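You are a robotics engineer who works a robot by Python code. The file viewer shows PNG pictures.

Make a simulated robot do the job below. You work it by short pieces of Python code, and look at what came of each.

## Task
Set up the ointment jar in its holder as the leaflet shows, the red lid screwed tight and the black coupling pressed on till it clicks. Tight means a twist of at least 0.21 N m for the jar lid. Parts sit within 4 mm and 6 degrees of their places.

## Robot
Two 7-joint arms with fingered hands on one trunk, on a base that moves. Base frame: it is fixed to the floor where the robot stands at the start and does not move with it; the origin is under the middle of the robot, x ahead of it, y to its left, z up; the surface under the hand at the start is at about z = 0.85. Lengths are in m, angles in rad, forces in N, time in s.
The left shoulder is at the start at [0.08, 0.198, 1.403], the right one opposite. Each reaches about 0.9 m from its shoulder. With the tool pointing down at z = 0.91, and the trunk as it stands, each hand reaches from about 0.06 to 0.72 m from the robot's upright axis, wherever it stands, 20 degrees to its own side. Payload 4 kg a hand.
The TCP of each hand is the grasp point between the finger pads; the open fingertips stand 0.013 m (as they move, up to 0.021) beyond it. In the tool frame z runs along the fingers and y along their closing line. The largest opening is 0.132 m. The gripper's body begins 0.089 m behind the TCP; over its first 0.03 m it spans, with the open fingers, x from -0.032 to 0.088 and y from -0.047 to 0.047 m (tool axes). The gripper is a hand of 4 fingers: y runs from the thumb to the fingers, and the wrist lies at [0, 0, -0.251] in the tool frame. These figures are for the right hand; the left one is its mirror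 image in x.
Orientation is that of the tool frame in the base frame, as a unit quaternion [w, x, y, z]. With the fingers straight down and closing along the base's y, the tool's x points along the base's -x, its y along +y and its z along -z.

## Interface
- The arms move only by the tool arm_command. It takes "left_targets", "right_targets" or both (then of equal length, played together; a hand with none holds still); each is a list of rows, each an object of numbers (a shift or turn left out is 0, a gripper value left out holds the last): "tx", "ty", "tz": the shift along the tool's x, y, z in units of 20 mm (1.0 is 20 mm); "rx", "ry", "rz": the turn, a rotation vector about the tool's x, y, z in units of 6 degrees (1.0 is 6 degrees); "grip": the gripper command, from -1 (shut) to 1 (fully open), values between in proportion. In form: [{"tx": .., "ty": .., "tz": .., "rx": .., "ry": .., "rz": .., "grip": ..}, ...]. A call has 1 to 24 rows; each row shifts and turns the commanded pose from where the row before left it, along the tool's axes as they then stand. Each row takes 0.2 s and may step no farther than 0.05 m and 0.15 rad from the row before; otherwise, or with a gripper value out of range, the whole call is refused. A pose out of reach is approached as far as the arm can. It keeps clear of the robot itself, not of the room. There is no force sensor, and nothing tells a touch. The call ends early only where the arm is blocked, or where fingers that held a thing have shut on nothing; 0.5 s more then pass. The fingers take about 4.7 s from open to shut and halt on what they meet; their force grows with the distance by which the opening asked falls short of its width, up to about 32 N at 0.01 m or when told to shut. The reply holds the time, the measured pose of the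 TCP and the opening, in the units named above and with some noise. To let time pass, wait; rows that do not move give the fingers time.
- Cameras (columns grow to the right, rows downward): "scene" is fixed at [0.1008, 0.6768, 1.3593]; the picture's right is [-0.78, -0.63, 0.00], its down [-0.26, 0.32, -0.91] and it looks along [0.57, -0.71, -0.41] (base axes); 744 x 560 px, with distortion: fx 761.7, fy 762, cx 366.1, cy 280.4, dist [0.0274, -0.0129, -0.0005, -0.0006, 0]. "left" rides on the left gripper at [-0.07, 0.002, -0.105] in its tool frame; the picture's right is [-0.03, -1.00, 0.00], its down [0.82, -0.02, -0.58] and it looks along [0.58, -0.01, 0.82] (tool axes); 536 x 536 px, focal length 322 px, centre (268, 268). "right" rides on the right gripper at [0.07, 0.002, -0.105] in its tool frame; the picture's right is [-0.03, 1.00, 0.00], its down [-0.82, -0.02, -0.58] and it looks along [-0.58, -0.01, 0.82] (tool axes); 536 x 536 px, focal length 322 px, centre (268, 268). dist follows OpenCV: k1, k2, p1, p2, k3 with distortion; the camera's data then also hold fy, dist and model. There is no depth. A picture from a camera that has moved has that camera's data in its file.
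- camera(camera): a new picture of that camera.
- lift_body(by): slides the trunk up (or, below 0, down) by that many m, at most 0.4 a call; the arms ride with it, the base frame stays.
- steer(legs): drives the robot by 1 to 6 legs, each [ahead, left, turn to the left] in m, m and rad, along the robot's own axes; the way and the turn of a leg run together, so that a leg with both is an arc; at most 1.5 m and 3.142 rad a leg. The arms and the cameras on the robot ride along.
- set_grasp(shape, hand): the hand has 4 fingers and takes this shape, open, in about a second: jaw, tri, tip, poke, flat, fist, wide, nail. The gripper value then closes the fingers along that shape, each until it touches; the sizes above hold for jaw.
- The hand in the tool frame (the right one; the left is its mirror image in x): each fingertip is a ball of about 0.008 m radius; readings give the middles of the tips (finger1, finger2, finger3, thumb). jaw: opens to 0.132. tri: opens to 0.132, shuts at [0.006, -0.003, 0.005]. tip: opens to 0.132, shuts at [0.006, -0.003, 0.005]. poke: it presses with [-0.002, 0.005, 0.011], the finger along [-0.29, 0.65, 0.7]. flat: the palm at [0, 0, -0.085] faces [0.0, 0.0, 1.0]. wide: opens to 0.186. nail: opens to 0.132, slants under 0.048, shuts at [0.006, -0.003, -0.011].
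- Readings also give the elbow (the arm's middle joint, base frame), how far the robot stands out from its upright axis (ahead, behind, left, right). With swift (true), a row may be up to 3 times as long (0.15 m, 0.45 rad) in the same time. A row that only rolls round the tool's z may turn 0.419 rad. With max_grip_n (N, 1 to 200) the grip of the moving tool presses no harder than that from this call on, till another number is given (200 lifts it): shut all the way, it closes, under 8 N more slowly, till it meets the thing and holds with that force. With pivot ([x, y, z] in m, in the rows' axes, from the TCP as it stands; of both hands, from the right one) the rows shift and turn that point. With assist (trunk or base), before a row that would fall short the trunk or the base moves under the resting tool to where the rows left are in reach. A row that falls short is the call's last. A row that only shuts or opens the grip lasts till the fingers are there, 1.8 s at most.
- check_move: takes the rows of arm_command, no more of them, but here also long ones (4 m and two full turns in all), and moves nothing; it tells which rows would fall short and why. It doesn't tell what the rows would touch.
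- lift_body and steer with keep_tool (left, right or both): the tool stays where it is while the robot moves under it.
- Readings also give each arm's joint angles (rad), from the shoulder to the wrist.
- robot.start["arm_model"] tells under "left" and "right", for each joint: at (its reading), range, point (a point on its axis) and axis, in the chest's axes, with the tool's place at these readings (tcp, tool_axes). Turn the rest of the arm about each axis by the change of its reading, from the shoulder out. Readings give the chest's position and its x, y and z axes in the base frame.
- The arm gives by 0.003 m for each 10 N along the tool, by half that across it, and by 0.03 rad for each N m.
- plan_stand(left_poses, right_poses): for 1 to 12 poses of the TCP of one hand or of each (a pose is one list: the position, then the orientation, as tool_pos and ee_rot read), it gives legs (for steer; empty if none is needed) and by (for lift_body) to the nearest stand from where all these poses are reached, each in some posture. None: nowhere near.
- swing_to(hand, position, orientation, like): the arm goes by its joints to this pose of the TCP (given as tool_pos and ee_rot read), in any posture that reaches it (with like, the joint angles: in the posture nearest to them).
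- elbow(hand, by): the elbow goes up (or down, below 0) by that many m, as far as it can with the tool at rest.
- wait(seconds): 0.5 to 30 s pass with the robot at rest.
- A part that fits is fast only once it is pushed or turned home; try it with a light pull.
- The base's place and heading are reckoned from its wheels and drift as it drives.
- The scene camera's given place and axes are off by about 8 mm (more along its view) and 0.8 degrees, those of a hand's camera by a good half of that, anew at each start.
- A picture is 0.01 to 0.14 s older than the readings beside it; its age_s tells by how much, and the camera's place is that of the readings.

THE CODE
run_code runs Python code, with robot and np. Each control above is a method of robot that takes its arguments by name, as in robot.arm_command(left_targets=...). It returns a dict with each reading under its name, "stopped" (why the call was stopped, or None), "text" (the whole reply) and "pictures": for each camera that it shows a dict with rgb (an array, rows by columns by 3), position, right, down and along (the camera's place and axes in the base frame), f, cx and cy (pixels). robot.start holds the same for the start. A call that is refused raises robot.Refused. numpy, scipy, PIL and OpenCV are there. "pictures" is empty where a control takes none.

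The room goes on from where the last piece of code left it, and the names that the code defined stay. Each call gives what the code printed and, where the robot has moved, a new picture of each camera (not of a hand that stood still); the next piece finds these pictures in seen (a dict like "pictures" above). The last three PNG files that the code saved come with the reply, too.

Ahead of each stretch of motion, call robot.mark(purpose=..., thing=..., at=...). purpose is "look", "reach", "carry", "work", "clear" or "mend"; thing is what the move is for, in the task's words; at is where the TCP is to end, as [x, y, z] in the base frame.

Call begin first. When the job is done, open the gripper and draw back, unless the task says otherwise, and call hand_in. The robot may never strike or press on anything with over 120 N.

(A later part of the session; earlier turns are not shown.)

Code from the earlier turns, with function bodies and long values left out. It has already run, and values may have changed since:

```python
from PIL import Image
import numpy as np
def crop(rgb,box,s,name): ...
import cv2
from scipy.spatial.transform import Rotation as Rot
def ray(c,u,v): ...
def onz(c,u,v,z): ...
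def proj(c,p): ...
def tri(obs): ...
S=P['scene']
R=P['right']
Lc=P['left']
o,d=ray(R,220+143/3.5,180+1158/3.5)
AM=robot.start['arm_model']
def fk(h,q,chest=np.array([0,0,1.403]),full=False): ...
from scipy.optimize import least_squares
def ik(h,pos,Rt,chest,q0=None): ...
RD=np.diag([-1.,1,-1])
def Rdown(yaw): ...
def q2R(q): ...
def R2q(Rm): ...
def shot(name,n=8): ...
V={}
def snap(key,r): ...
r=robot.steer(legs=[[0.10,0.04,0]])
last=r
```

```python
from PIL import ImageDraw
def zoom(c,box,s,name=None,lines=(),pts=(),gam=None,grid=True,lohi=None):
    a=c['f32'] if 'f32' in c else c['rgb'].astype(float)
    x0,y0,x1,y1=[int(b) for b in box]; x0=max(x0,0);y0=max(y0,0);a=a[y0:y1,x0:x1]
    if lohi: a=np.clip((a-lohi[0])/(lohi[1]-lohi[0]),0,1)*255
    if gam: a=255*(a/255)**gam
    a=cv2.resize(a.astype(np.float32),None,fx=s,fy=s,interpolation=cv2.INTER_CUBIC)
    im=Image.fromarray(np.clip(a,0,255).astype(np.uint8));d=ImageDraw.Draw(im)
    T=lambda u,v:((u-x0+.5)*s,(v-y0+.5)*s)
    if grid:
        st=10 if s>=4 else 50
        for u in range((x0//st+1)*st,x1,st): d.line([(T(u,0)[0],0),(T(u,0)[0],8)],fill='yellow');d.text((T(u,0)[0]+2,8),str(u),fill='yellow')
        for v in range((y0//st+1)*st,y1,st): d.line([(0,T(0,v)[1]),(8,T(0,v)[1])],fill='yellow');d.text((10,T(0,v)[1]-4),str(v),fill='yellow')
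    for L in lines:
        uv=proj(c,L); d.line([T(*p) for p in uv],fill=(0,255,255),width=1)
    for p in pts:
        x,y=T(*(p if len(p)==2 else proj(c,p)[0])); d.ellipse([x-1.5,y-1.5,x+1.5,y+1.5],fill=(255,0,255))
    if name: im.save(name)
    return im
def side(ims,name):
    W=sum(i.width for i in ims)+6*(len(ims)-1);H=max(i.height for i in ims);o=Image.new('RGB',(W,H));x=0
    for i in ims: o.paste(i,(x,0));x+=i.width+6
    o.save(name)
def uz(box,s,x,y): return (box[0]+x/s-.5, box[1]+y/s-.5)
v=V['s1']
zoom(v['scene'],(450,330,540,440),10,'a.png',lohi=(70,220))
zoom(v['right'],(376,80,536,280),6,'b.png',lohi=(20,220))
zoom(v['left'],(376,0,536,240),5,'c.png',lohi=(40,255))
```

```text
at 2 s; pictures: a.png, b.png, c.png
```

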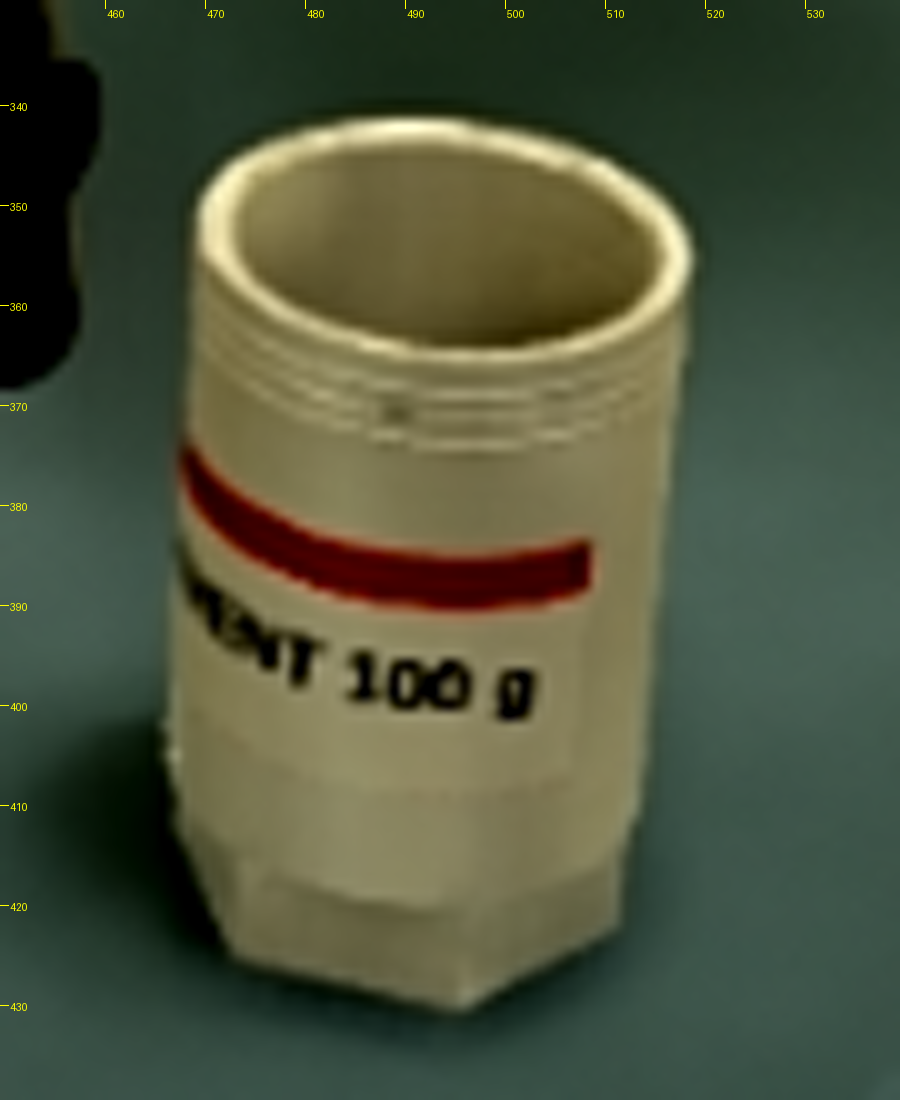

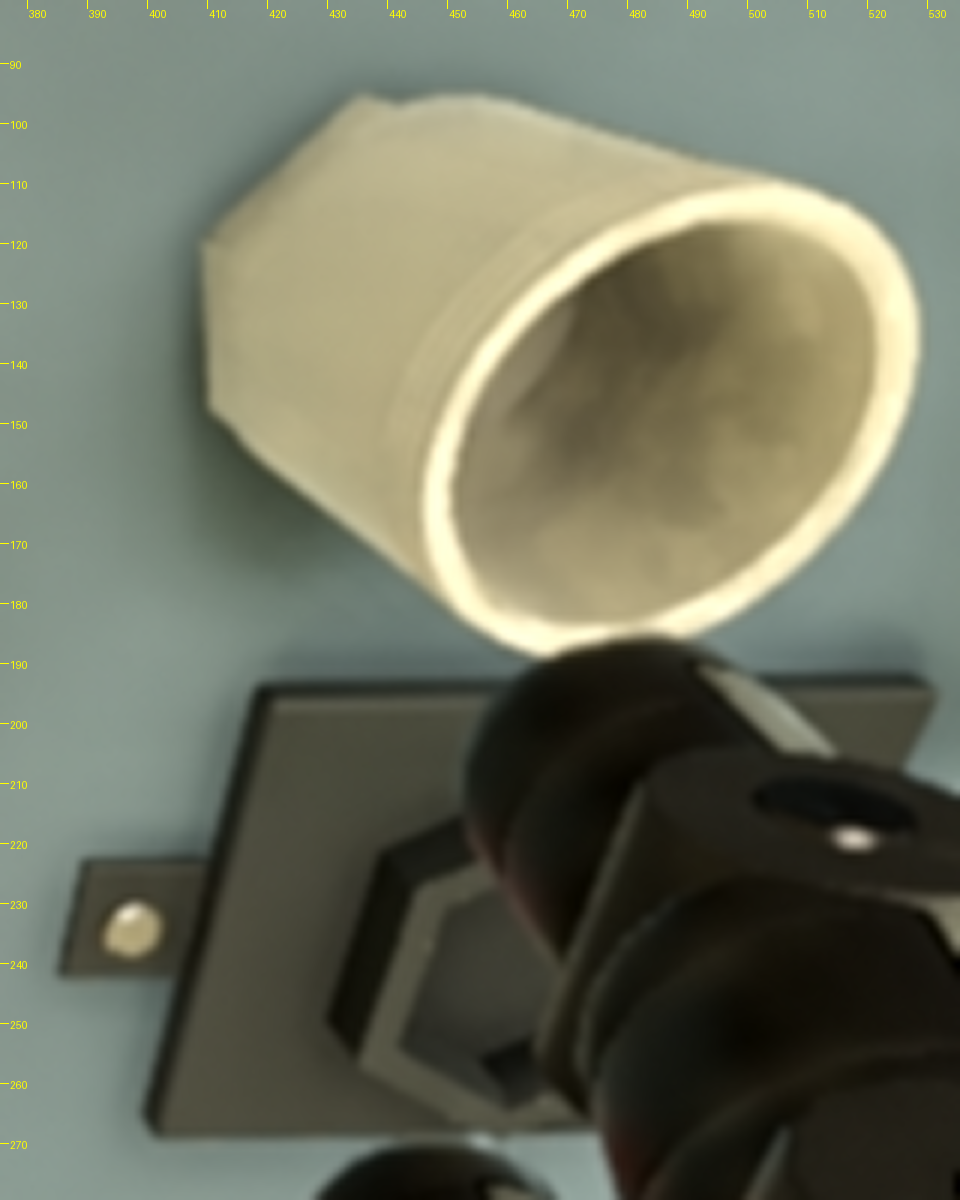

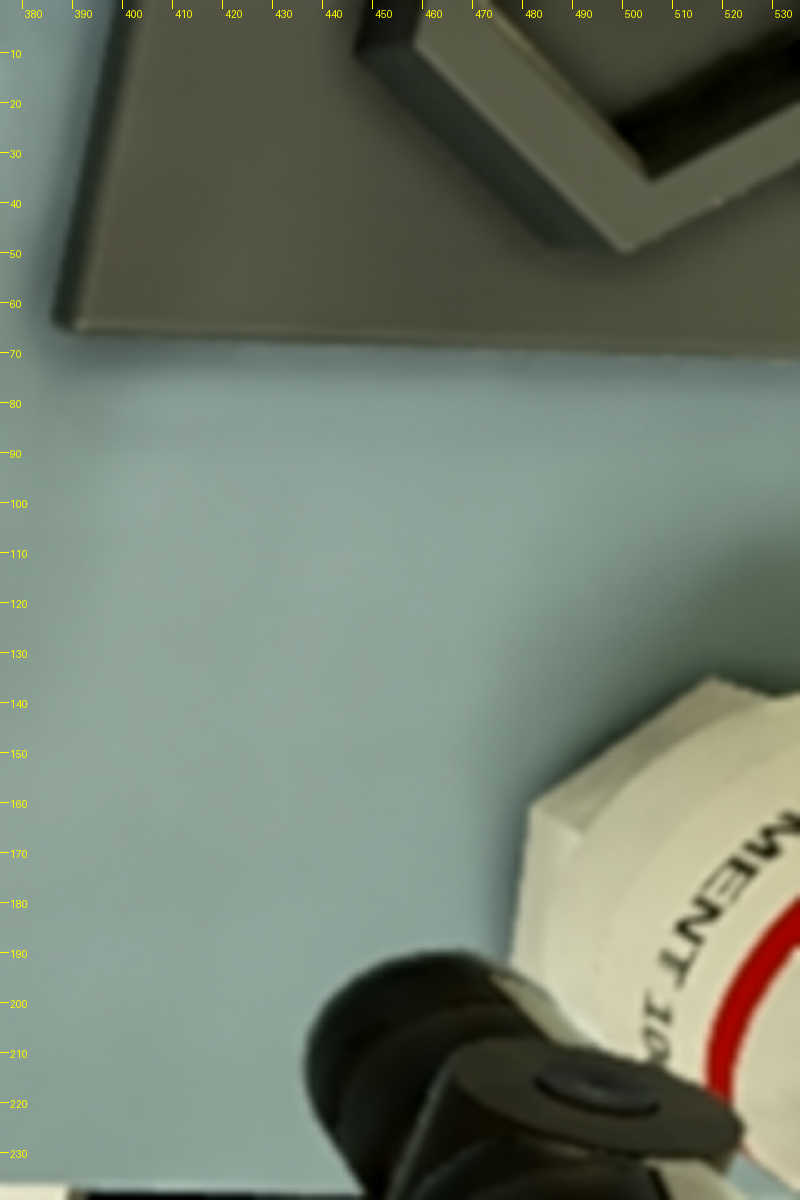

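```python
def pp(c,box,s,xy,z):
    return np.array([onz(c,*uz(box,s,*p),z) for p in xy])
def ang(Pn):
    d=np.diff(Pn,axis=0); return np.degrees(np.arctan2(d[:,1],d[:,0]))%60, np.linalg.norm(d,axis=1)
a=pp(v['scene'],(450,330),10,[(174,822),(232,957),(462,1012),(622,925)],.85);print(a,ang(a))
a=pp(v['right'],(376,80),6,[(360,93),(200,243),(209,412)],.85);print(a,ang(a))
a=pp(v['left'],(376,0),5,[(714,676),(530,806),(510,958)],.85);print(a,ang(a))
a=pp(v['left'],(376,0),5,[(413,42),(624,254),(800,162)],.875);print(a,ang(a))
a=pp(v['left'],(376,0),5,[(135,0),(73,332),(800,360)],.858);print(a,ang(a))
a=pp(v['right'],(376,80),6,[(935,688),(274,698),(156,1137),(440,1133)],.858);print(a,ang(a))
s0=V['start']['scene']
src=np.float32([[41,186],[301,112],[388,302],[175,451]]);dst=np.float32([[0,0],[1400,0],[1400,1000],[0,1000]])
w=cv2.warpPerspective(s0['f32'].astype(np.float32),cv2.getPerspectiveTransform(src,dst),(1400,1000),flags=cv2.INTER_CUBIC)
Image.fromarray(np.clip(w,0,255).astype(np.uint8)).save('a.png')
zoom(v['right'],(256,316,456,536),5,grid=False).rotate(180).save('b.png')
```

```text
[[0.4794 0.0184 0.85  ]
 [0.4599 0.0373 0.85  ]
 [0.4342 0.03   0.85  ]
 [0.4285 0.0038 0.85  ]] (array([15.937 , 15.6851, 17.6635]), array([0.0272, 0.0267, 0.0269]))
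[[0.4246 0.0188 0.85  ]
 [0.4441 0.0004 0.85  ]
 [0.4687 0.0074 0.85  ]] (array([16.6379, 15.8746]), array([0.0268, 0.0256]))
[[0.4752 0.0284 0.85  ]
 [0.4563 0.0469 0.85  ]
 [0.4328 0.0401 0.85  ]] (array([15.5736, 15.9511]), array([0.0264, 0.0245]))
[[0.5414 0.1088 0.875 ]
 [0.524  0.0785 0.875 ]
 [0.5327 0.0632 0.875 ]] (array([ 0.0572, 59.5939]), array([0.0349, 0.0176]))
[[0.5454 0.1332 0.858 ]
 [0.514  0.1323 0.858 ]
 [0.5138 0.0416 0.858 ]] (array([ 1.753 , 29.8459]), array([0.0313, 0.0907]))
[[0.5137 0.1344 0.858 ]
 [0.5131 0.0255 0.858 ]
 [0.6024 0.0252 0.858 ]
 [0.6026 0.0796 0.858 ]] (array([29.661 , 59.7832, 29.7559]), array([0.1089, 0.0893, 0.0544]))
at 2 s; pictures: a.png, b.png
```

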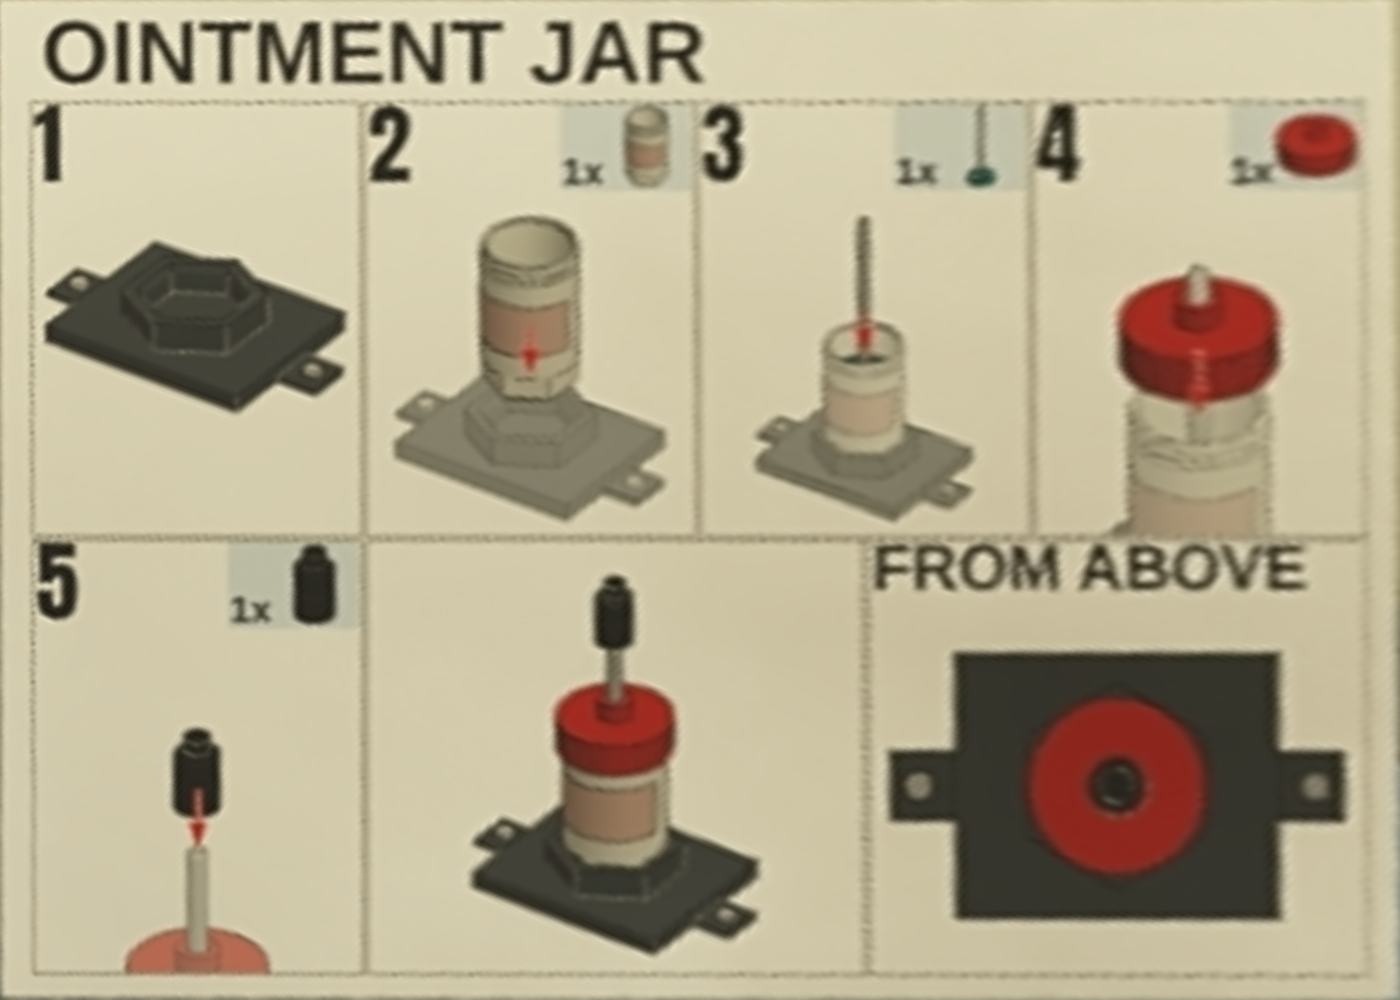

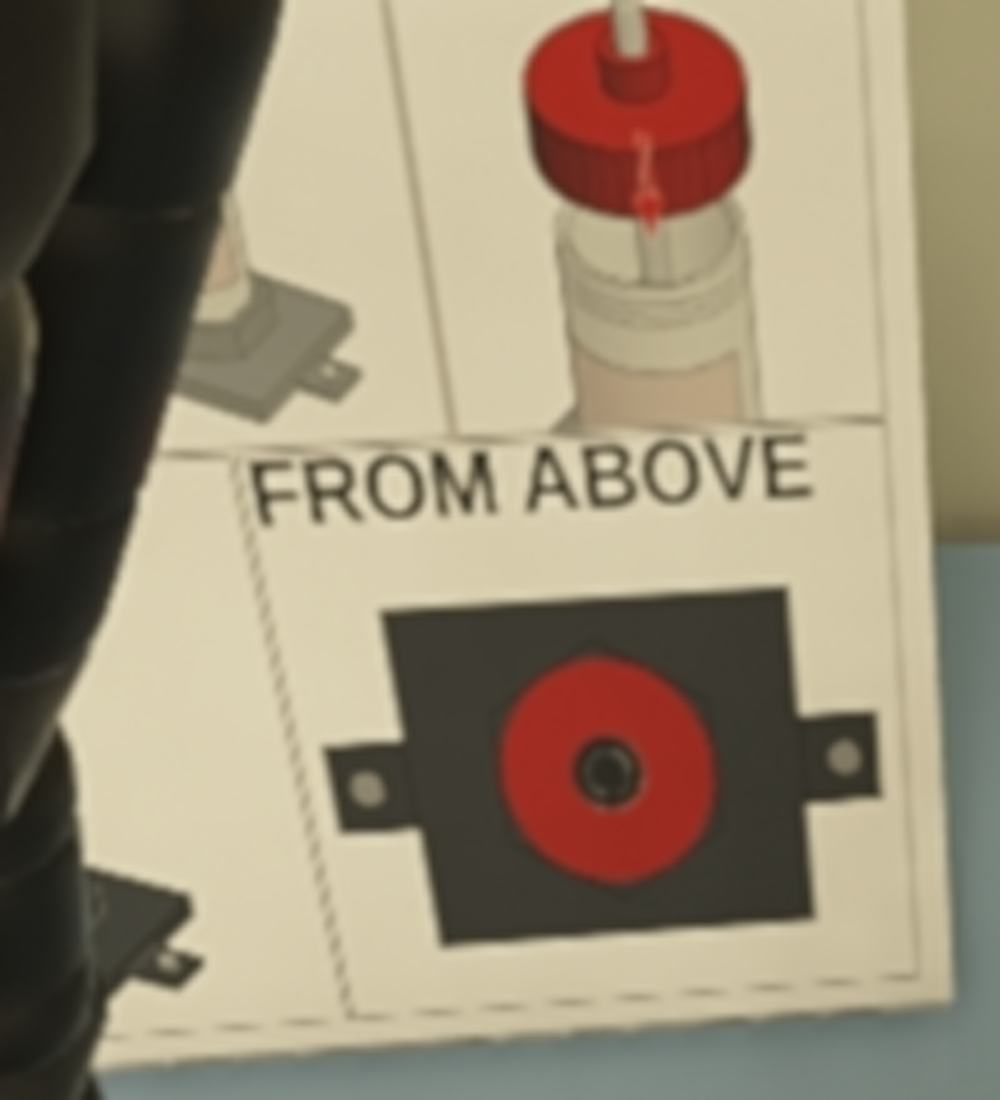

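```python
print(tri([(v['scene'],493.8,353.3),(v['right'],486,150)]))
from scipy.interpolate import PchipInterpolator
def pose(h,r=None):
    r=r or last; return np.array(r[h+'_tool_pos']),q2R(r[h+'_ee_rot'])
def g_of(op): return float(np.clip(op/0.132*2-1,-1,1))
def path(p0,R0,wps,n=None,vmax=0.035,wmax=0.12,ease=True):
    """smooth path through waypoints [(p,R)], as a list of poses"""
    Ps=[np.array(p0)]+[np.array(w[0],float) for w in wps];Rs=[R0]+[w[1] for w in wps]
    rv=[Rot.from_matrix(b@a.T).as_rotvec() for a,b in zip(Rs[:-1],Rs[1:])]
    cost=[max(np.linalg.norm(b-a)/vmax,np.linalg.norm(w)/wmax,1e-3) for a,b,w in zip(Ps[:-1],Ps[1:],rv)]
    s=np.r_[0,np.cumsum(cost)];f=PchipInterpolator(s,np.array(Ps))
    if n is None: n=int(np.ceil(s[-1]+(1.4 if ease else 0)))
    w=np.ones(n)
    if ease and n>=3: w[0]=w[-1]=.45
    if ease and n>=6: w[1]=w[-2]=.85
    out=[]
    for t in np.cumsum(w)/w.sum()*s[-1]:
        i=min(np.searchsorted(s,t,side='left')-1,len(rv)-1)
        out.append((f(min(t,s[-1])),Rot.from_rotvec(rv[i]*(t-s[i])/cost[i]).as_matrix()@Rs[i]))
    return out
def rows_of(p0,R0,poses,grips=None):
    rows=[]
    for i,(p,Rm) in enumerate(poses):
        t=R0.T@(p-p0)/0.02;w=np.degrees(Rot.from_matrix(R0.T@Rm).as_rotvec())/6
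        row=dict(zip(('tx','ty','tz','rx','ry','rz'),[round(float(x),5) for x in (*t,*w)]))
        if grips is not None: row['grip']=float(grips[i])
        rows.append(row);p0,R0=p,Rm
    return rows
def plan(h,wps,op=None,start=None,**k):
    p0,R0=start or pose(h);ps=path(p0,R0,wps,**k)
    g=None if op is None else np.linspace(g_of(op[0]),g_of(op[1]),len(ps)+1)[1:]
    return rows_of(p0,R0,ps,g)
def brief(r):
    print('t',r['t'],'stopped',r['stopped'],'chest',r['chest position'])
    for h in ('left','right'):
        p,Rm=pose(h,r);print(h,p,'z',Rm[:,2],'yaw %.2f'%np.degrees(np.arctan2(-Rm[0,1],Rm[1,1])),'op',r[h+'_opening'],'q',r[h+'_joint angles'])
def go(left=None,right=None,**k):
    global last
    if left: k['left_targets']=left
    if right: k['right_targets']=right
    last=robot.arm_command(**k);brief(last);return last
ch=np.array(last['chest position'])
for z in (1.0,1.03,1.06):
    q,e=ik('left',np.array([.58,.287,z]),Rdown(90),ch);p,_,pts=fk('left',q,ch,True);print(z,q,e,proj(S,np.array([p,pts[5],pts[4],pts[3]])).round().tolist())
print(proj(S,[.558,.075,1.0]))
rl=plan('left',[([.58,.287,1.04],Rdown(90))],n=14)
rr=plan('right',[([.451,.022,.995],Rdown(-74))],n=14,op=(.132,.10))
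print(robot.check_move(left_targets=rl,right_targets=rr)['text'])
```

```text
(array([0.4478, 0.0209, 0.9403]), [np.float64(0.0012276408234429105), np.float64(0.001227640823442857)])
1.0 [ 0.1171 -0.1953  0.9584  1.2837  1.893   2.8106 -1.3656] 8.626883309007278e-06 [[226.0, 365.0], [201.0, 86.0], [405.0, 247.0], [541.0, 296.0]]
1.03 [ 0.1171 -0.2712  1.1949  1.1339  1.8542  2.8523 -1.4045] 6.632688328263237e-06 [[223.0, 336.0], [197.0, 46.0], [404.0, 209.0], [544.0, 258.0]]
1.06 [ 0.1171 -0.3328  1.4237  0.9667  1.8542  2.8523 -1.4045] 8.675365294186893e-06 [[220.0, 306.0], [193.0, 4.0], [405.0, 168.0], [548.0, 213.0]]
[[385.6254 294.1642]]
every row is in reach
left fingertips at the last pose, as now bent (base frame): [[0.504, 0.304, 1.038], [0.504, 0.268, 1.038], [0.652, 0.268, 1.038], [0.652, 0.304, 1.038]]
right fingertips at the last pose, as now bent (base frame): [[0.514, 0.058, 0.992], [0.524, 0.023, 0.992], [0.382, -0.017, 0.991], [0.372, 0.017, 0.991]]
at 2 s; pictures: scene
```

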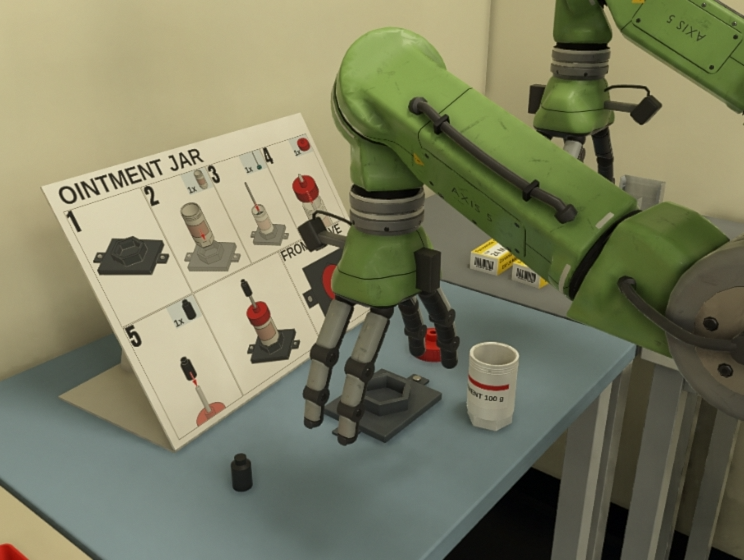

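```python
rl=plan('left',[([.58,.287,1.05],Rdown(90))],n=14)
rr=plan('right',[([.450,.023,.995],Rdown(-74))],n=14,op=(.132,.10))
robot.mark(purpose='reach',thing='ointment jar',at=[.450,.023,.995])
r=go(rl,rr);v=snap('s2',r);print(r['text'])
```

```text
t 5.2 stopped None chest [0.1018, 0.0415, 1.4023]
left [0.5783 0.2851 1.0521] z [ 0.0014  0.0014 -1.    ] yaw 89.60 op 0.1319 q [0.115, -0.335, 1.438, 0.935, 1.934, 2.766, -1.33]
right [0.448  0.0222 0.9967] z [ 0.  0. -1.] yaw -74.15 op 0.098 q [-0.586, -0.653, 1.286, 1.361, 2.037, 2.648, 2.351]
t: 5.2
left_tool_pos: [0.5783, 0.2851, 1.0521]
left_ee_rot: [0.001, -0.705, 0.71, 0.0]
left_opening: 0.1319
left_shape: jaw
left_fingertips: [[-0.0175, 0.0737, 0.0049], [0.0176, 0.0741, 0.0049], [0.0188, -0.0732, 0.0059], [-0.0185, -0.0741, 0.0052]]
left_joint angles: [0.115, -0.335, 1.438, 0.935, 1.934, 2.766, -1.33]
left_elbow: [0.2918, 0.2502, 1.1979]
right_tool_pos: [0.448, 0.0222, 0.9967]
right_ee_rot: [0.0, 0.603, 0.798, 0.0]
right_opening: 0.098
right_shape: jaw
right_fingertips: [[0.0178, 0.0581, 0.0051], [-0.0181, 0.0579, 0.0046], [-0.0179, -0.0574, 0.0054], [0.0179, -0.0575, 0.0048]]
right_joint angles: [-0.586, -0.653, 1.286, 1.361, 2.037, 2.648, 2.351]
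right_elbow: [0.2015, -0.1397, 1.1553]
left joints allow a turn about the tool's z of: [1.92, -4.363]
right joints allow a turn about the tool's z of: [0.698, -5.585]
trunk travel left (down, up): [-0.813, 0.027]
robot x, y, heading: [0.0989, 0.0462, 0.0]
stands out: [0.562, 0.275, 0.338, 0.334]
chest position: [0.1018, 0.0415, 1.4023]
chest axes: [[1.0, 0.0019, -0.0013], [-0.0019, 1.0, -0.0003], [0.0013, 0.0003, 1.0]]
at 5 s; pictures: scene, right, left
```

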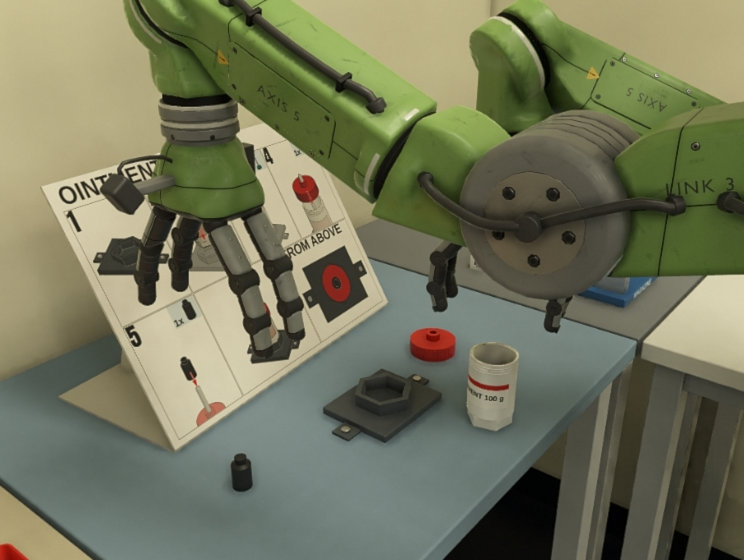

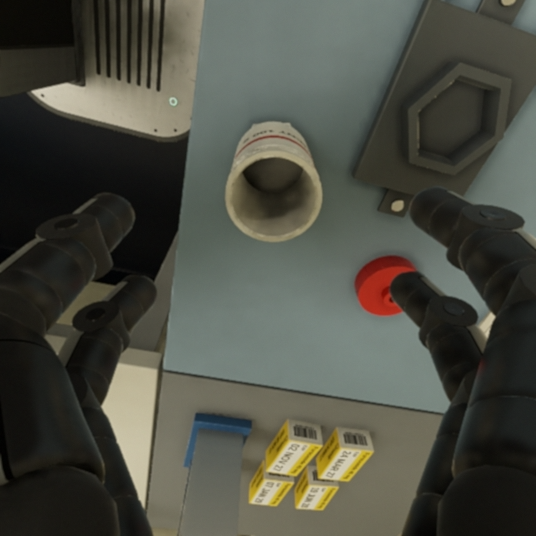

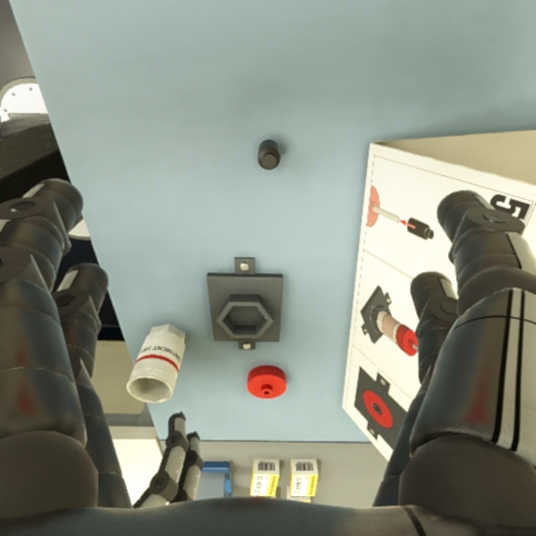

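```python
zoom(v['right'],(336,0,536,220),5,'a.png',lohi=(20,170))
zoom(v['left'],(110,245,310,415),6,'b.png',lohi=(20,255))
zoom(v['scene'],(310,320,470,450),8,'c.png',lohi=(20,170))
```

```text
at 5 s; pictures: a.png, b.png, c.png
```

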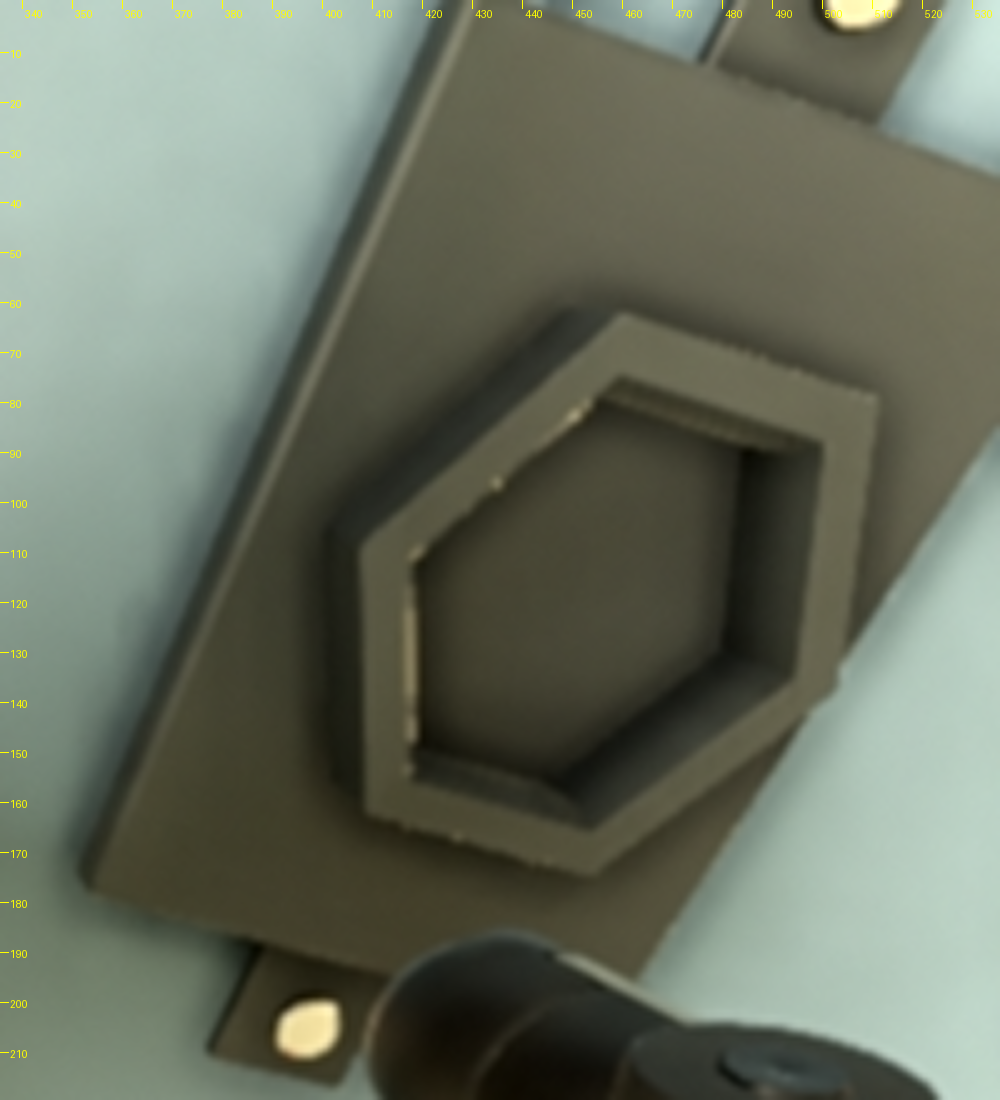

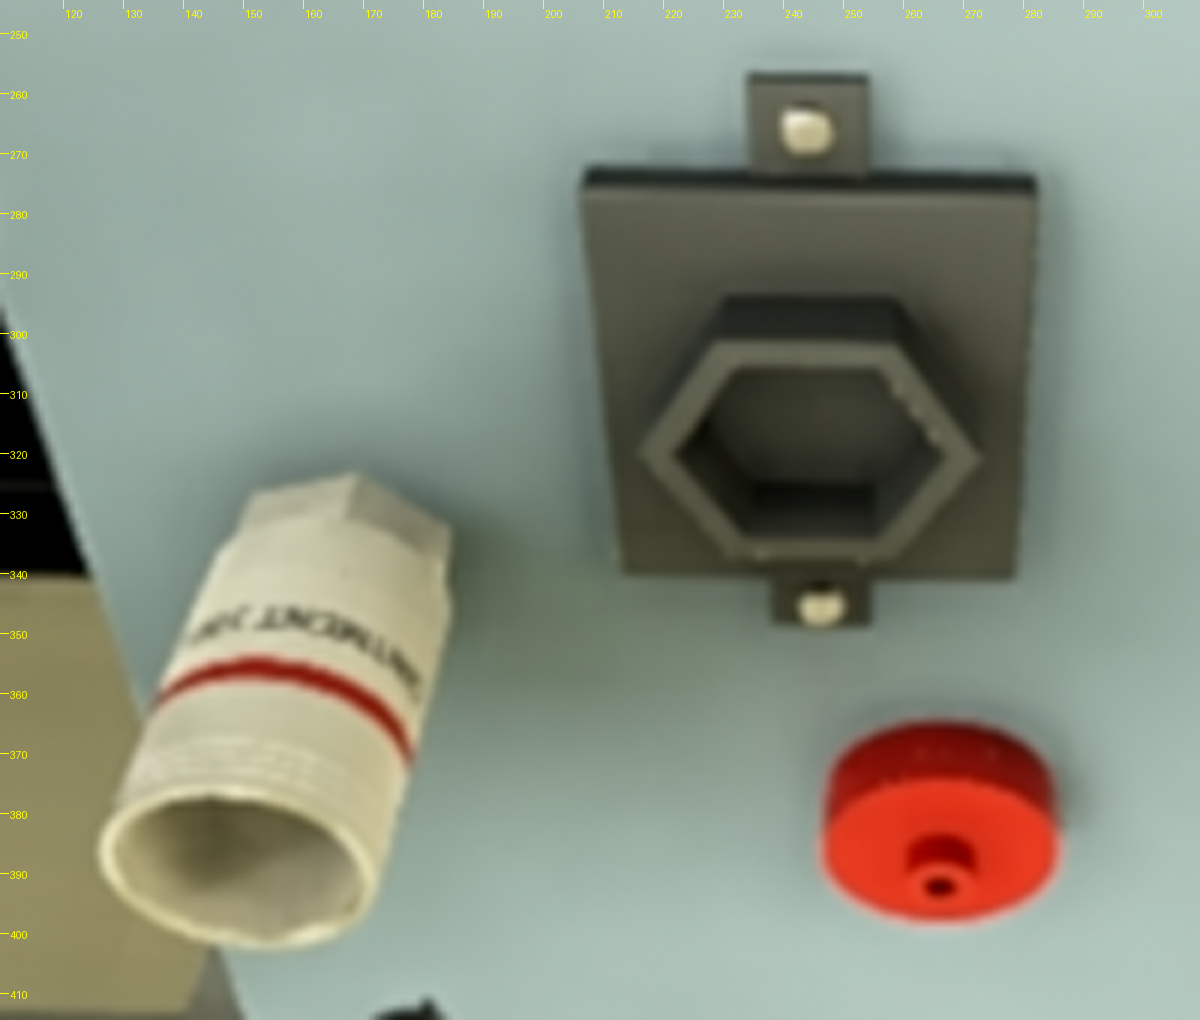

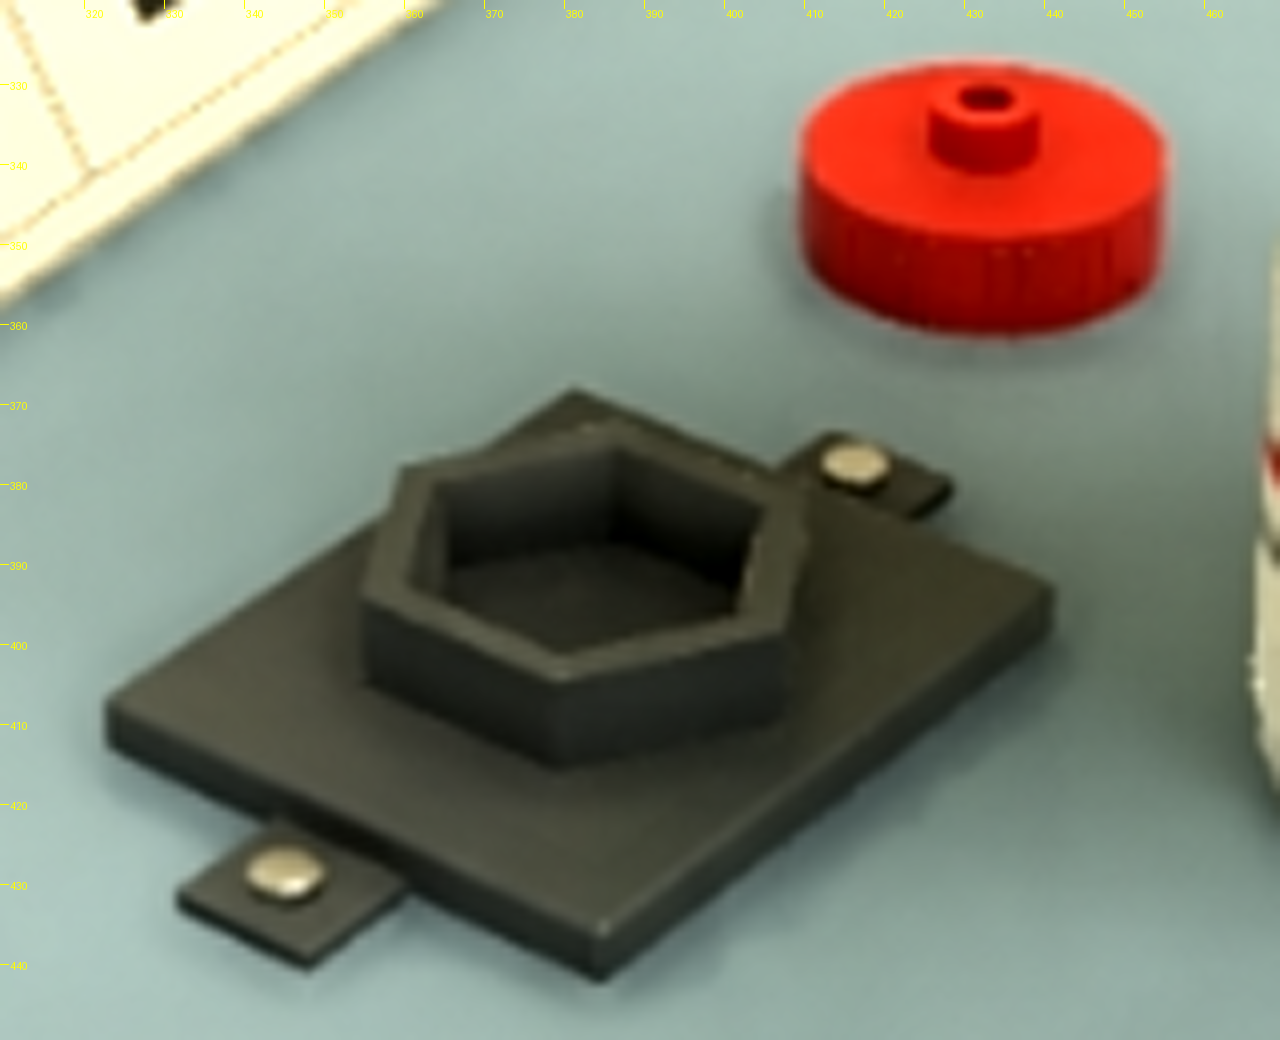

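```python
from scipy.ndimage import map_coordinates, gaussian_filter1d
PAR={};PRI={}
def par(n,val,sig): PAR[n]=np.array(val,float);PRI[n]=(np.array(val,float),np.array(sig,float)*np.ones(len(val)))
par('c_scene',[0]*6,[.006,.006,.012,.01,.01,.01]);par('c_right',[0]*6,[.003]*3+[.006]*3);par('c_left',[0]*6,[.003]*3+[.006]*3)
par('H',[.558,.079,0],[.1,.1,.1]);par('zt',[.85],[.005]);par('Hd',[.045,.055,.008,.035,.028,.022,.068,.004],[.01]*8)
par('J',[.45,.023,np.radians(16)],[.1,.1,.2]);par('Jd',[.026,.026,.023,.088],[.01]*4)
par('L',[.586,-.066,.03],[.1]*3)
def cam(key,n,Q=None):
    Q=Q or PAR;c=dict(V[key][n]);M=np.array([c['right'],c['down'],c['along']]).T
    U,_,Vt=np.linalg.svd(M);M=U@Vt
    e=Q['c_'+n];p=c['position']+M@e[:3];M=M@Rot.from_rotvec(e[3:]).as_matrix()
    k='v_%s_%s'%(key,n)
    if k in Q: p=p+Q[k][:3];M=Rot.from_rotvec(Q[k][3:]).as_matrix()@M
    c['position']=p;c['right'],c['down'],c['along']=M.T;return c
def rz(a): return np.array([[np.cos(a),-np.sin(a),0],[np.sin(a),np.cos(a),0],[0,0,1]])
def pt(n,Q=None):
    Q=Q or PAR;H=Q['H'];d=Q['Hd'];zt=Q['zt'][0];o=np.array([H[0],H[1],zt])
    if callable(n): return n(Q)
    if n[0] in('o','i'): rr_=d[3] if n[0]=='o' else d[4];return o+rz(H[2]+n[1]*np.pi/3)@[rr_,0,d[5]]
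    if n[0] in('pt','pb'): return o+rz(H[2])@[n[1]*d[0],n[2]*d[1],d[2]*(n[0]=='pt')]
    if n[0]=='s': return o+rz(H[2])@[0,n[1]*d[6],d[7]]
    if n[0]=='j': J=Q['J'];return np.array([J[0],J[1],zt])+rz(J[2]+n[1]*np.pi/3)@[Q['Jd'][0],0,0]
    if n[0]=='lid': return Q['L']+[0,0,zt]
    if n[0]=='f': return Q[n[1]]
OBS=[];CUR=[]
def add(key,n,box,s,d,w=1.):
    for k,xy in d.items(): OBS.append((key,n,k,np.array(uz(box,s,*xy)),w))
def hexd(t,L): return {(t,k):p for k,p in enumerate(L) if p}
add('s2','left',(110,245),6,{**hexd('o',[(985,458),(897,343),(716,341),(638,455),(730,560),(895,562)]),**hexd('i',[(946,457),(880,367),(737,366),(674,455),(746,538),(878,539)]),('pt',-1,1):(581,186),('pt',1,1):(1040,194),('pt',1,-1):(1016,581),('pt',-1,-1):(622,575),('s',1):(807,131),('s',-1):(821,608),('lid',):(940,886),**hexd('j',[(452,526),(357,472),(252,493)])})
add('s2','scene',(310,320),8,{**hexd('o',[(403,467),(362,592),(560,683),(790,632),(812,500),(622,418)]),**hexd('i',[(440,486),(408,585),(565,656),(738,615),(762,510),(616,445)]),('pt',1,1):(105,702),('pt',-1,1):(602,935),('pt',-1,-1):(1056,588),('pt',1,-1):(576,386),('pb',1,1):(106,746),('pb',-1,1):(600,985),('pb',-1,-1):(1054,630),('s',1):(285,872),('s',-1):(856,464),('lid',):(985,97)})
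add('s1','scene',(450,330),10,hexd('j',[(174,822),(232,957),(462,1012),(622,925)]))
add('s2','right',(336,0),5,{**hexd('o',[(838,685),(880,396),(624,312),(360,548),(364,811),(597,877)]),**hexd('i',[(796,675),(824,444),(620,374),(414,558),(412,778),(592,829)]),('pt',-1,-1):(92,890),('s',-1):(308,1028)})
add('s1','right',(376,80),6,{('pt',-1,1):(937,688),('pt',-1,-1):(273,698),('pt',1,-1):(155,1138),('s',-1):(133,929),('o',4):(415,888),('o',5):(360,1066),('j',3):(360,93),('j',4):(200,243),('j',5):(209,412)})
add('s1','left',(376,0),5,{('o',2):(413,42),('o',3):(624,254),('i',3):(650,182),('pt',-1,1):(73,332),('j',0):(714,676),('j',1):(530,806)})
def viewpar(key,hands=('left','right'),sp=.0004,sr=.001):
    for n in hands: par('v_%s_%s'%(key,n),[0]*6,[sp]*3+[sr]*3)
viewpar('s1',sp=.0015,sr=.002);viewpar('s2')
def circ(c0,r_,a0=0,a1=360,n=60,M=np.eye(3)):
    a=np.radians(np.linspace(a0,a1,n));return np.array(c0)+(M@np.array([r_*np.cos(a),r_*np.sin(a),0*a])).T
def solve(free=None,show=True):
    names=free or list(PAR);sz=np.cumsum([0]+[len(PAR[n]) for n in names])
    def un(x): return {**PAR,**{n:x[sz[i]:sz[i+1]] for i,n in enumerate(names)}}
    def f(x):
        Q=un(x);C={};out=[]
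        def gc(k,n):
            if (k,n) not in C: C[k,n]=cam(k,n,Q)
            return C[k,n]
        for k,n,p,uv,w in OBS: out.append(w*(proj(gc(k,n),pt(p,Q))[0]-uv)/.5)
        for k,n,fn,idx,uv,nr,w in CUR: out.append(w*((proj(gc(k,n),fn(Q)[idx])-uv)*nr).sum(1)/.5)
        for n in names: out.append((Q[n]-PRI[n][0])/PRI[n][1])
        return np.concatenate(out)
    s=least_squares(f,np.concatenate([PAR[n] for n in names]),loss='soft_l1',f_scale=2,x_scale=.001);PAR.update(un(s.x))
    sd=np.sqrt(np.diag(np.linalg.inv(s.jac.T@s.jac)));print('rms',np.sqrt(np.mean(s.fun**2)))
    for i,n in enumerate(names):
        if show is True or (show and n in show): print(n,PAR[n],'+-',sd[sz[i]:sz[i+1]])
def edges(c,P3,w=2.5,ch=None,sign=0,thr=3):
    uv=proj(c,P3);t=np.gradient(uv,axis=0);t/=np.linalg.norm(t,axis=1)[:,None];nr=np.c_[t[:,1],-t[:,0]]
    s=np.arange(-w-1,w+1.01,.1);idx=[];out=[];img=c['f32'];Hh,W=img.shape[:2]
    chans=[img[...,k] for k in range(3)] if ch is None else [img@np.array(ch,float)]
    XY=uv[:,None,:]+s[None,:,None]*nr[:,None,:]
    G=[gaussian_filter1d(map_coordinates(a,[XY[...,1],XY[...,0]],order=1,mode='nearest'),6,axis=1,order=1,mode='nearest')*10 for a in chans]
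    g=np.sqrt(sum(x*x for x in G)/len(G)) if not sign else sign*sum(G)/len(G)
    for i in range(len(uv)):
        if not(3<uv[i,0]<W-4 and 3<uv[i,1]<Hh-4): continue
        j=10+np.argmax(g[i,10:-10])
        if g[i,j]>thr and 10<j<len(s)-11: idx.append(i);out.append(uv[i]+s[j]*nr[i])
    return np.array(idx,int),np.array(out).reshape(-1,2),nr[idx]
def addcurve(key,n,fn,wt=.5,**k):
    idx,uv,nr=edges(cam(key,n),fn(PAR),**k);CUR.append((key,n,fn,idx,uv,nr,wt));return uv
solve()
jo=lambda Q:circ([*Q['J'][:2],Q['zt'][0]+Q['Jd'][3]],Q['Jd'][1]);ji=lambda Q:circ([*Q['J'][:2],Q['zt'][0]+Q['Jd'][3]],Q['Jd'][2])
def around(c,p,hw,hh=None):
    u,v_=proj(c,p)[0];hh=hh or hw;return (int(u-hw),int(v_-hh),int(u+hw),int(v_+hh))
side([zoom(cam(k,n),around(cam(k,n),[.45,.023,.93],60),3.5,lines=[jo(PAR),ji(PAR)]) for k,n in [('s1','right'),('s2','right'),('s2','left'),('s2','scene')]],'a.png')
```

```text
rms 0.588035387999079
c_scene [ 0.0019  0.0027  0.0198 -0.0031  0.0008  0.0026] +- [0.0037 0.0034 0.004  0.0035 0.0043 0.003 ]
c_right [-0.0029 -0.0007  0.0013 -0.0035  0.0012 -0.0018] +- [0.0014 0.0017 0.0019 0.0042 0.0038 0.0037]
c_left [ 0.0041  0.0016 -0.0002 -0.0011 -0.0006 -0.0028] +- [0.0013 0.0018 0.0019 0.0033 0.0032 0.0034]
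H [ 0.557   0.076  -0.0002] +- [0.001  0.001  0.0035]
zt [0.854] +- [0.0024]
Hd [0.0442 0.0541 0.0069 0.0346 0.0278 0.0231 0.067  0.0045] +- [0.0003 0.0003 0.0004 0.0002 0.0002 0.0003 0.0004 0.0005]
J [0.4496 0.0209 0.2813] +- [0.0011 0.0012 0.0092]
Jd [0.0257 0.026  0.023  0.088 ] +- [0.0002 0.01   0.01   0.01  ]
L [ 0.5855 -0.0654  0.026 ] +- [0.0015 0.0024 0.0013]
v_s1_left [-0.0004  0.0004  0.0001  0.0007 -0.0004 -0.0013] +- [0.0013 0.0013 0.0012 0.002  0.002  0.0019]
v_s1_right [-0.0002  0.0001  0.0007  0.0005 -0.0005  0.0011] +- [0.0013 0.0014 0.0011 0.0019 0.0019 0.0019]
v_s2_left [ 0.0001  0.      0.     -0.0001 -0.0001  0.0004] +- [0.0004 0.0004 0.0004 0.001  0.001  0.001 ]
v_s2_right [-0.     -0.     -0.0001 -0.      0.0001 -0.0002] +- [0.0004 0.0004 0.0004 0.001  0.001  0.001 ]
at 5 s; pictures: a.png
```

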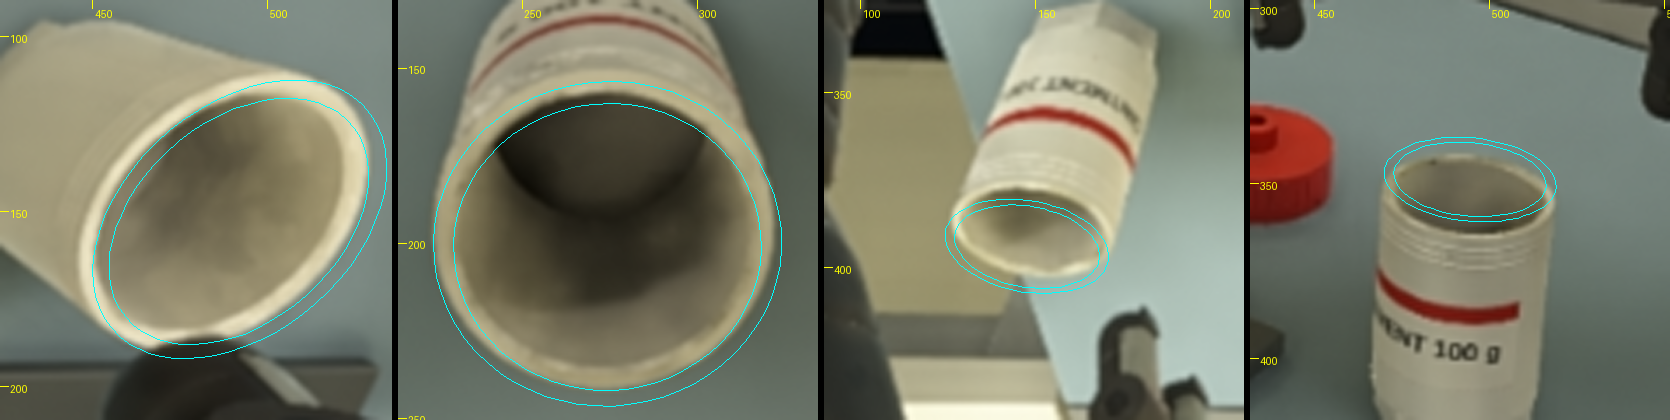

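```python
PAR['Jd'][3]=.083
def arc(ri,a0,a1,n=30): return lambda Q:circ([*Q['J'][:2],Q['zt'][0]+Q['Jd'][3]],Q['Jd'][ri],a0,a1,n)
CUR.clear();E={}
RB=(1,0,-1)
E['s1','right']=np.r_[addcurve('s1','right',arc(1,40,310),wt=.35),addcurve('s1','right',arc(2,30,320),wt=.35)]
E['s2','right']=np.r_[addcurve('s2','right',arc(1,-150,0),wt=.35),addcurve('s2','right',arc(2,0,350),wt=.35)]
E['s2','left']=addcurve('s2','left',arc(1,170,330),wt=.3,ch=RB)
E['s1','scene']=addcurve('s1','scene',arc(1,-140,20),wt=.3)
solve()
side([zoom(cam(k,n),around(cam(k,n),[.45,.023,.93],60),3.5,lines=[jo(PAR),ji(PAR)],pts=e) for (k,n),e in E.items()],'a.png')
def tips(key,h):
    r=V[key]['r'];p,Rm=pose(h,r);return p+np.array(r[h+'_fingertips'])@Rm.T
def ball(c,p,r_=.008):
    d=p-c['position'];d/=np.linalg.norm(d);a=np.cross(d,[.3,.2,1]);a/=np.linalg.norm(a);return circ(p,r_,M=np.array([a,np.cross(d,a),d]).T)
c=cam('s2','right');zoom(c,(60,160,480,360),3.5,'b.png',lines=[ball(c,p) for p in tips('s2','right')],gam=.6)
c=cam('s2','scene');c2=cam('s2','left');al=np.r_[tips('s2','right'),tips('s2','left')]
side([zoom(c,(120,260,320,380),4,lines=[ball(c,p) for p in al],gam=.7),zoom(c,(420,260,580,380),4,lines=[ball(c,p) for p in al],gam=.7),zoom(c2,(140,400,220,500),5,lines=[ball(c2,p) for p in al[:4]],gam=.7)],'c.png')
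```

```text
rms 0.48845127589736315
c_scene [ 0.0023  0.0025  0.0199 -0.0033  0.0004  0.0029] +- [0.0036 0.0033 0.0038 0.0034 0.0042 0.0028]
c_right [-0.0022 -0.0008  0.0013 -0.0035 -0.0003 -0.0032] +- [0.0012 0.0015 0.0018 0.0027 0.0031 0.0031]
c_left [ 0.0041  0.0017 -0.0002 -0.0008 -0.0009 -0.0028] +- [0.0013 0.0017 0.0019 0.0033 0.003  0.0032]
H [0.5568 0.0761 0.    ] +- [0.001  0.001  0.0035]
zt [0.8541] +- [0.0023]
Hd [0.0442 0.0541 0.0069 0.0346 0.0277 0.0231 0.0669 0.0045] +- [0.0003 0.0003 0.0004 0.0002 0.0002 0.0003 0.0004 0.0005]
J [0.4495 0.0211 0.2803] +- [0.001  0.0011 0.0089]
Jd [0.0257 0.0263 0.0226 0.0819] +- [0.0002 0.0002 0.0002 0.0006]
L [ 0.5853 -0.0651  0.0259] +- [0.0015 0.0023 0.0013]
v_s1_left [-0.0004  0.0004  0.0002  0.0007 -0.0003 -0.0014] +- [0.0013 0.0013 0.0012 0.002  0.002  0.0019]
v_s1_right [-0.0003  0.0002  0.0011  0.0008 -0.0005  0.0009] +- [0.0013 0.0013 0.0009 0.0019 0.0018 0.0018]
v_s2_left [ 0.0001  0.      0.     -0.0001 -0.0001  0.0004] +- [0.0004 0.0004 0.0004 0.001  0.001  0.001 ]
v_s2_right [-0.     -0.     -0.0001 -0.      0.0002 -0.0001] +- [0.0004 0.0004 0.0004 0.001  0.001  0.001 ]
at 5 s; pictures: a.png, b.png, c.png
```

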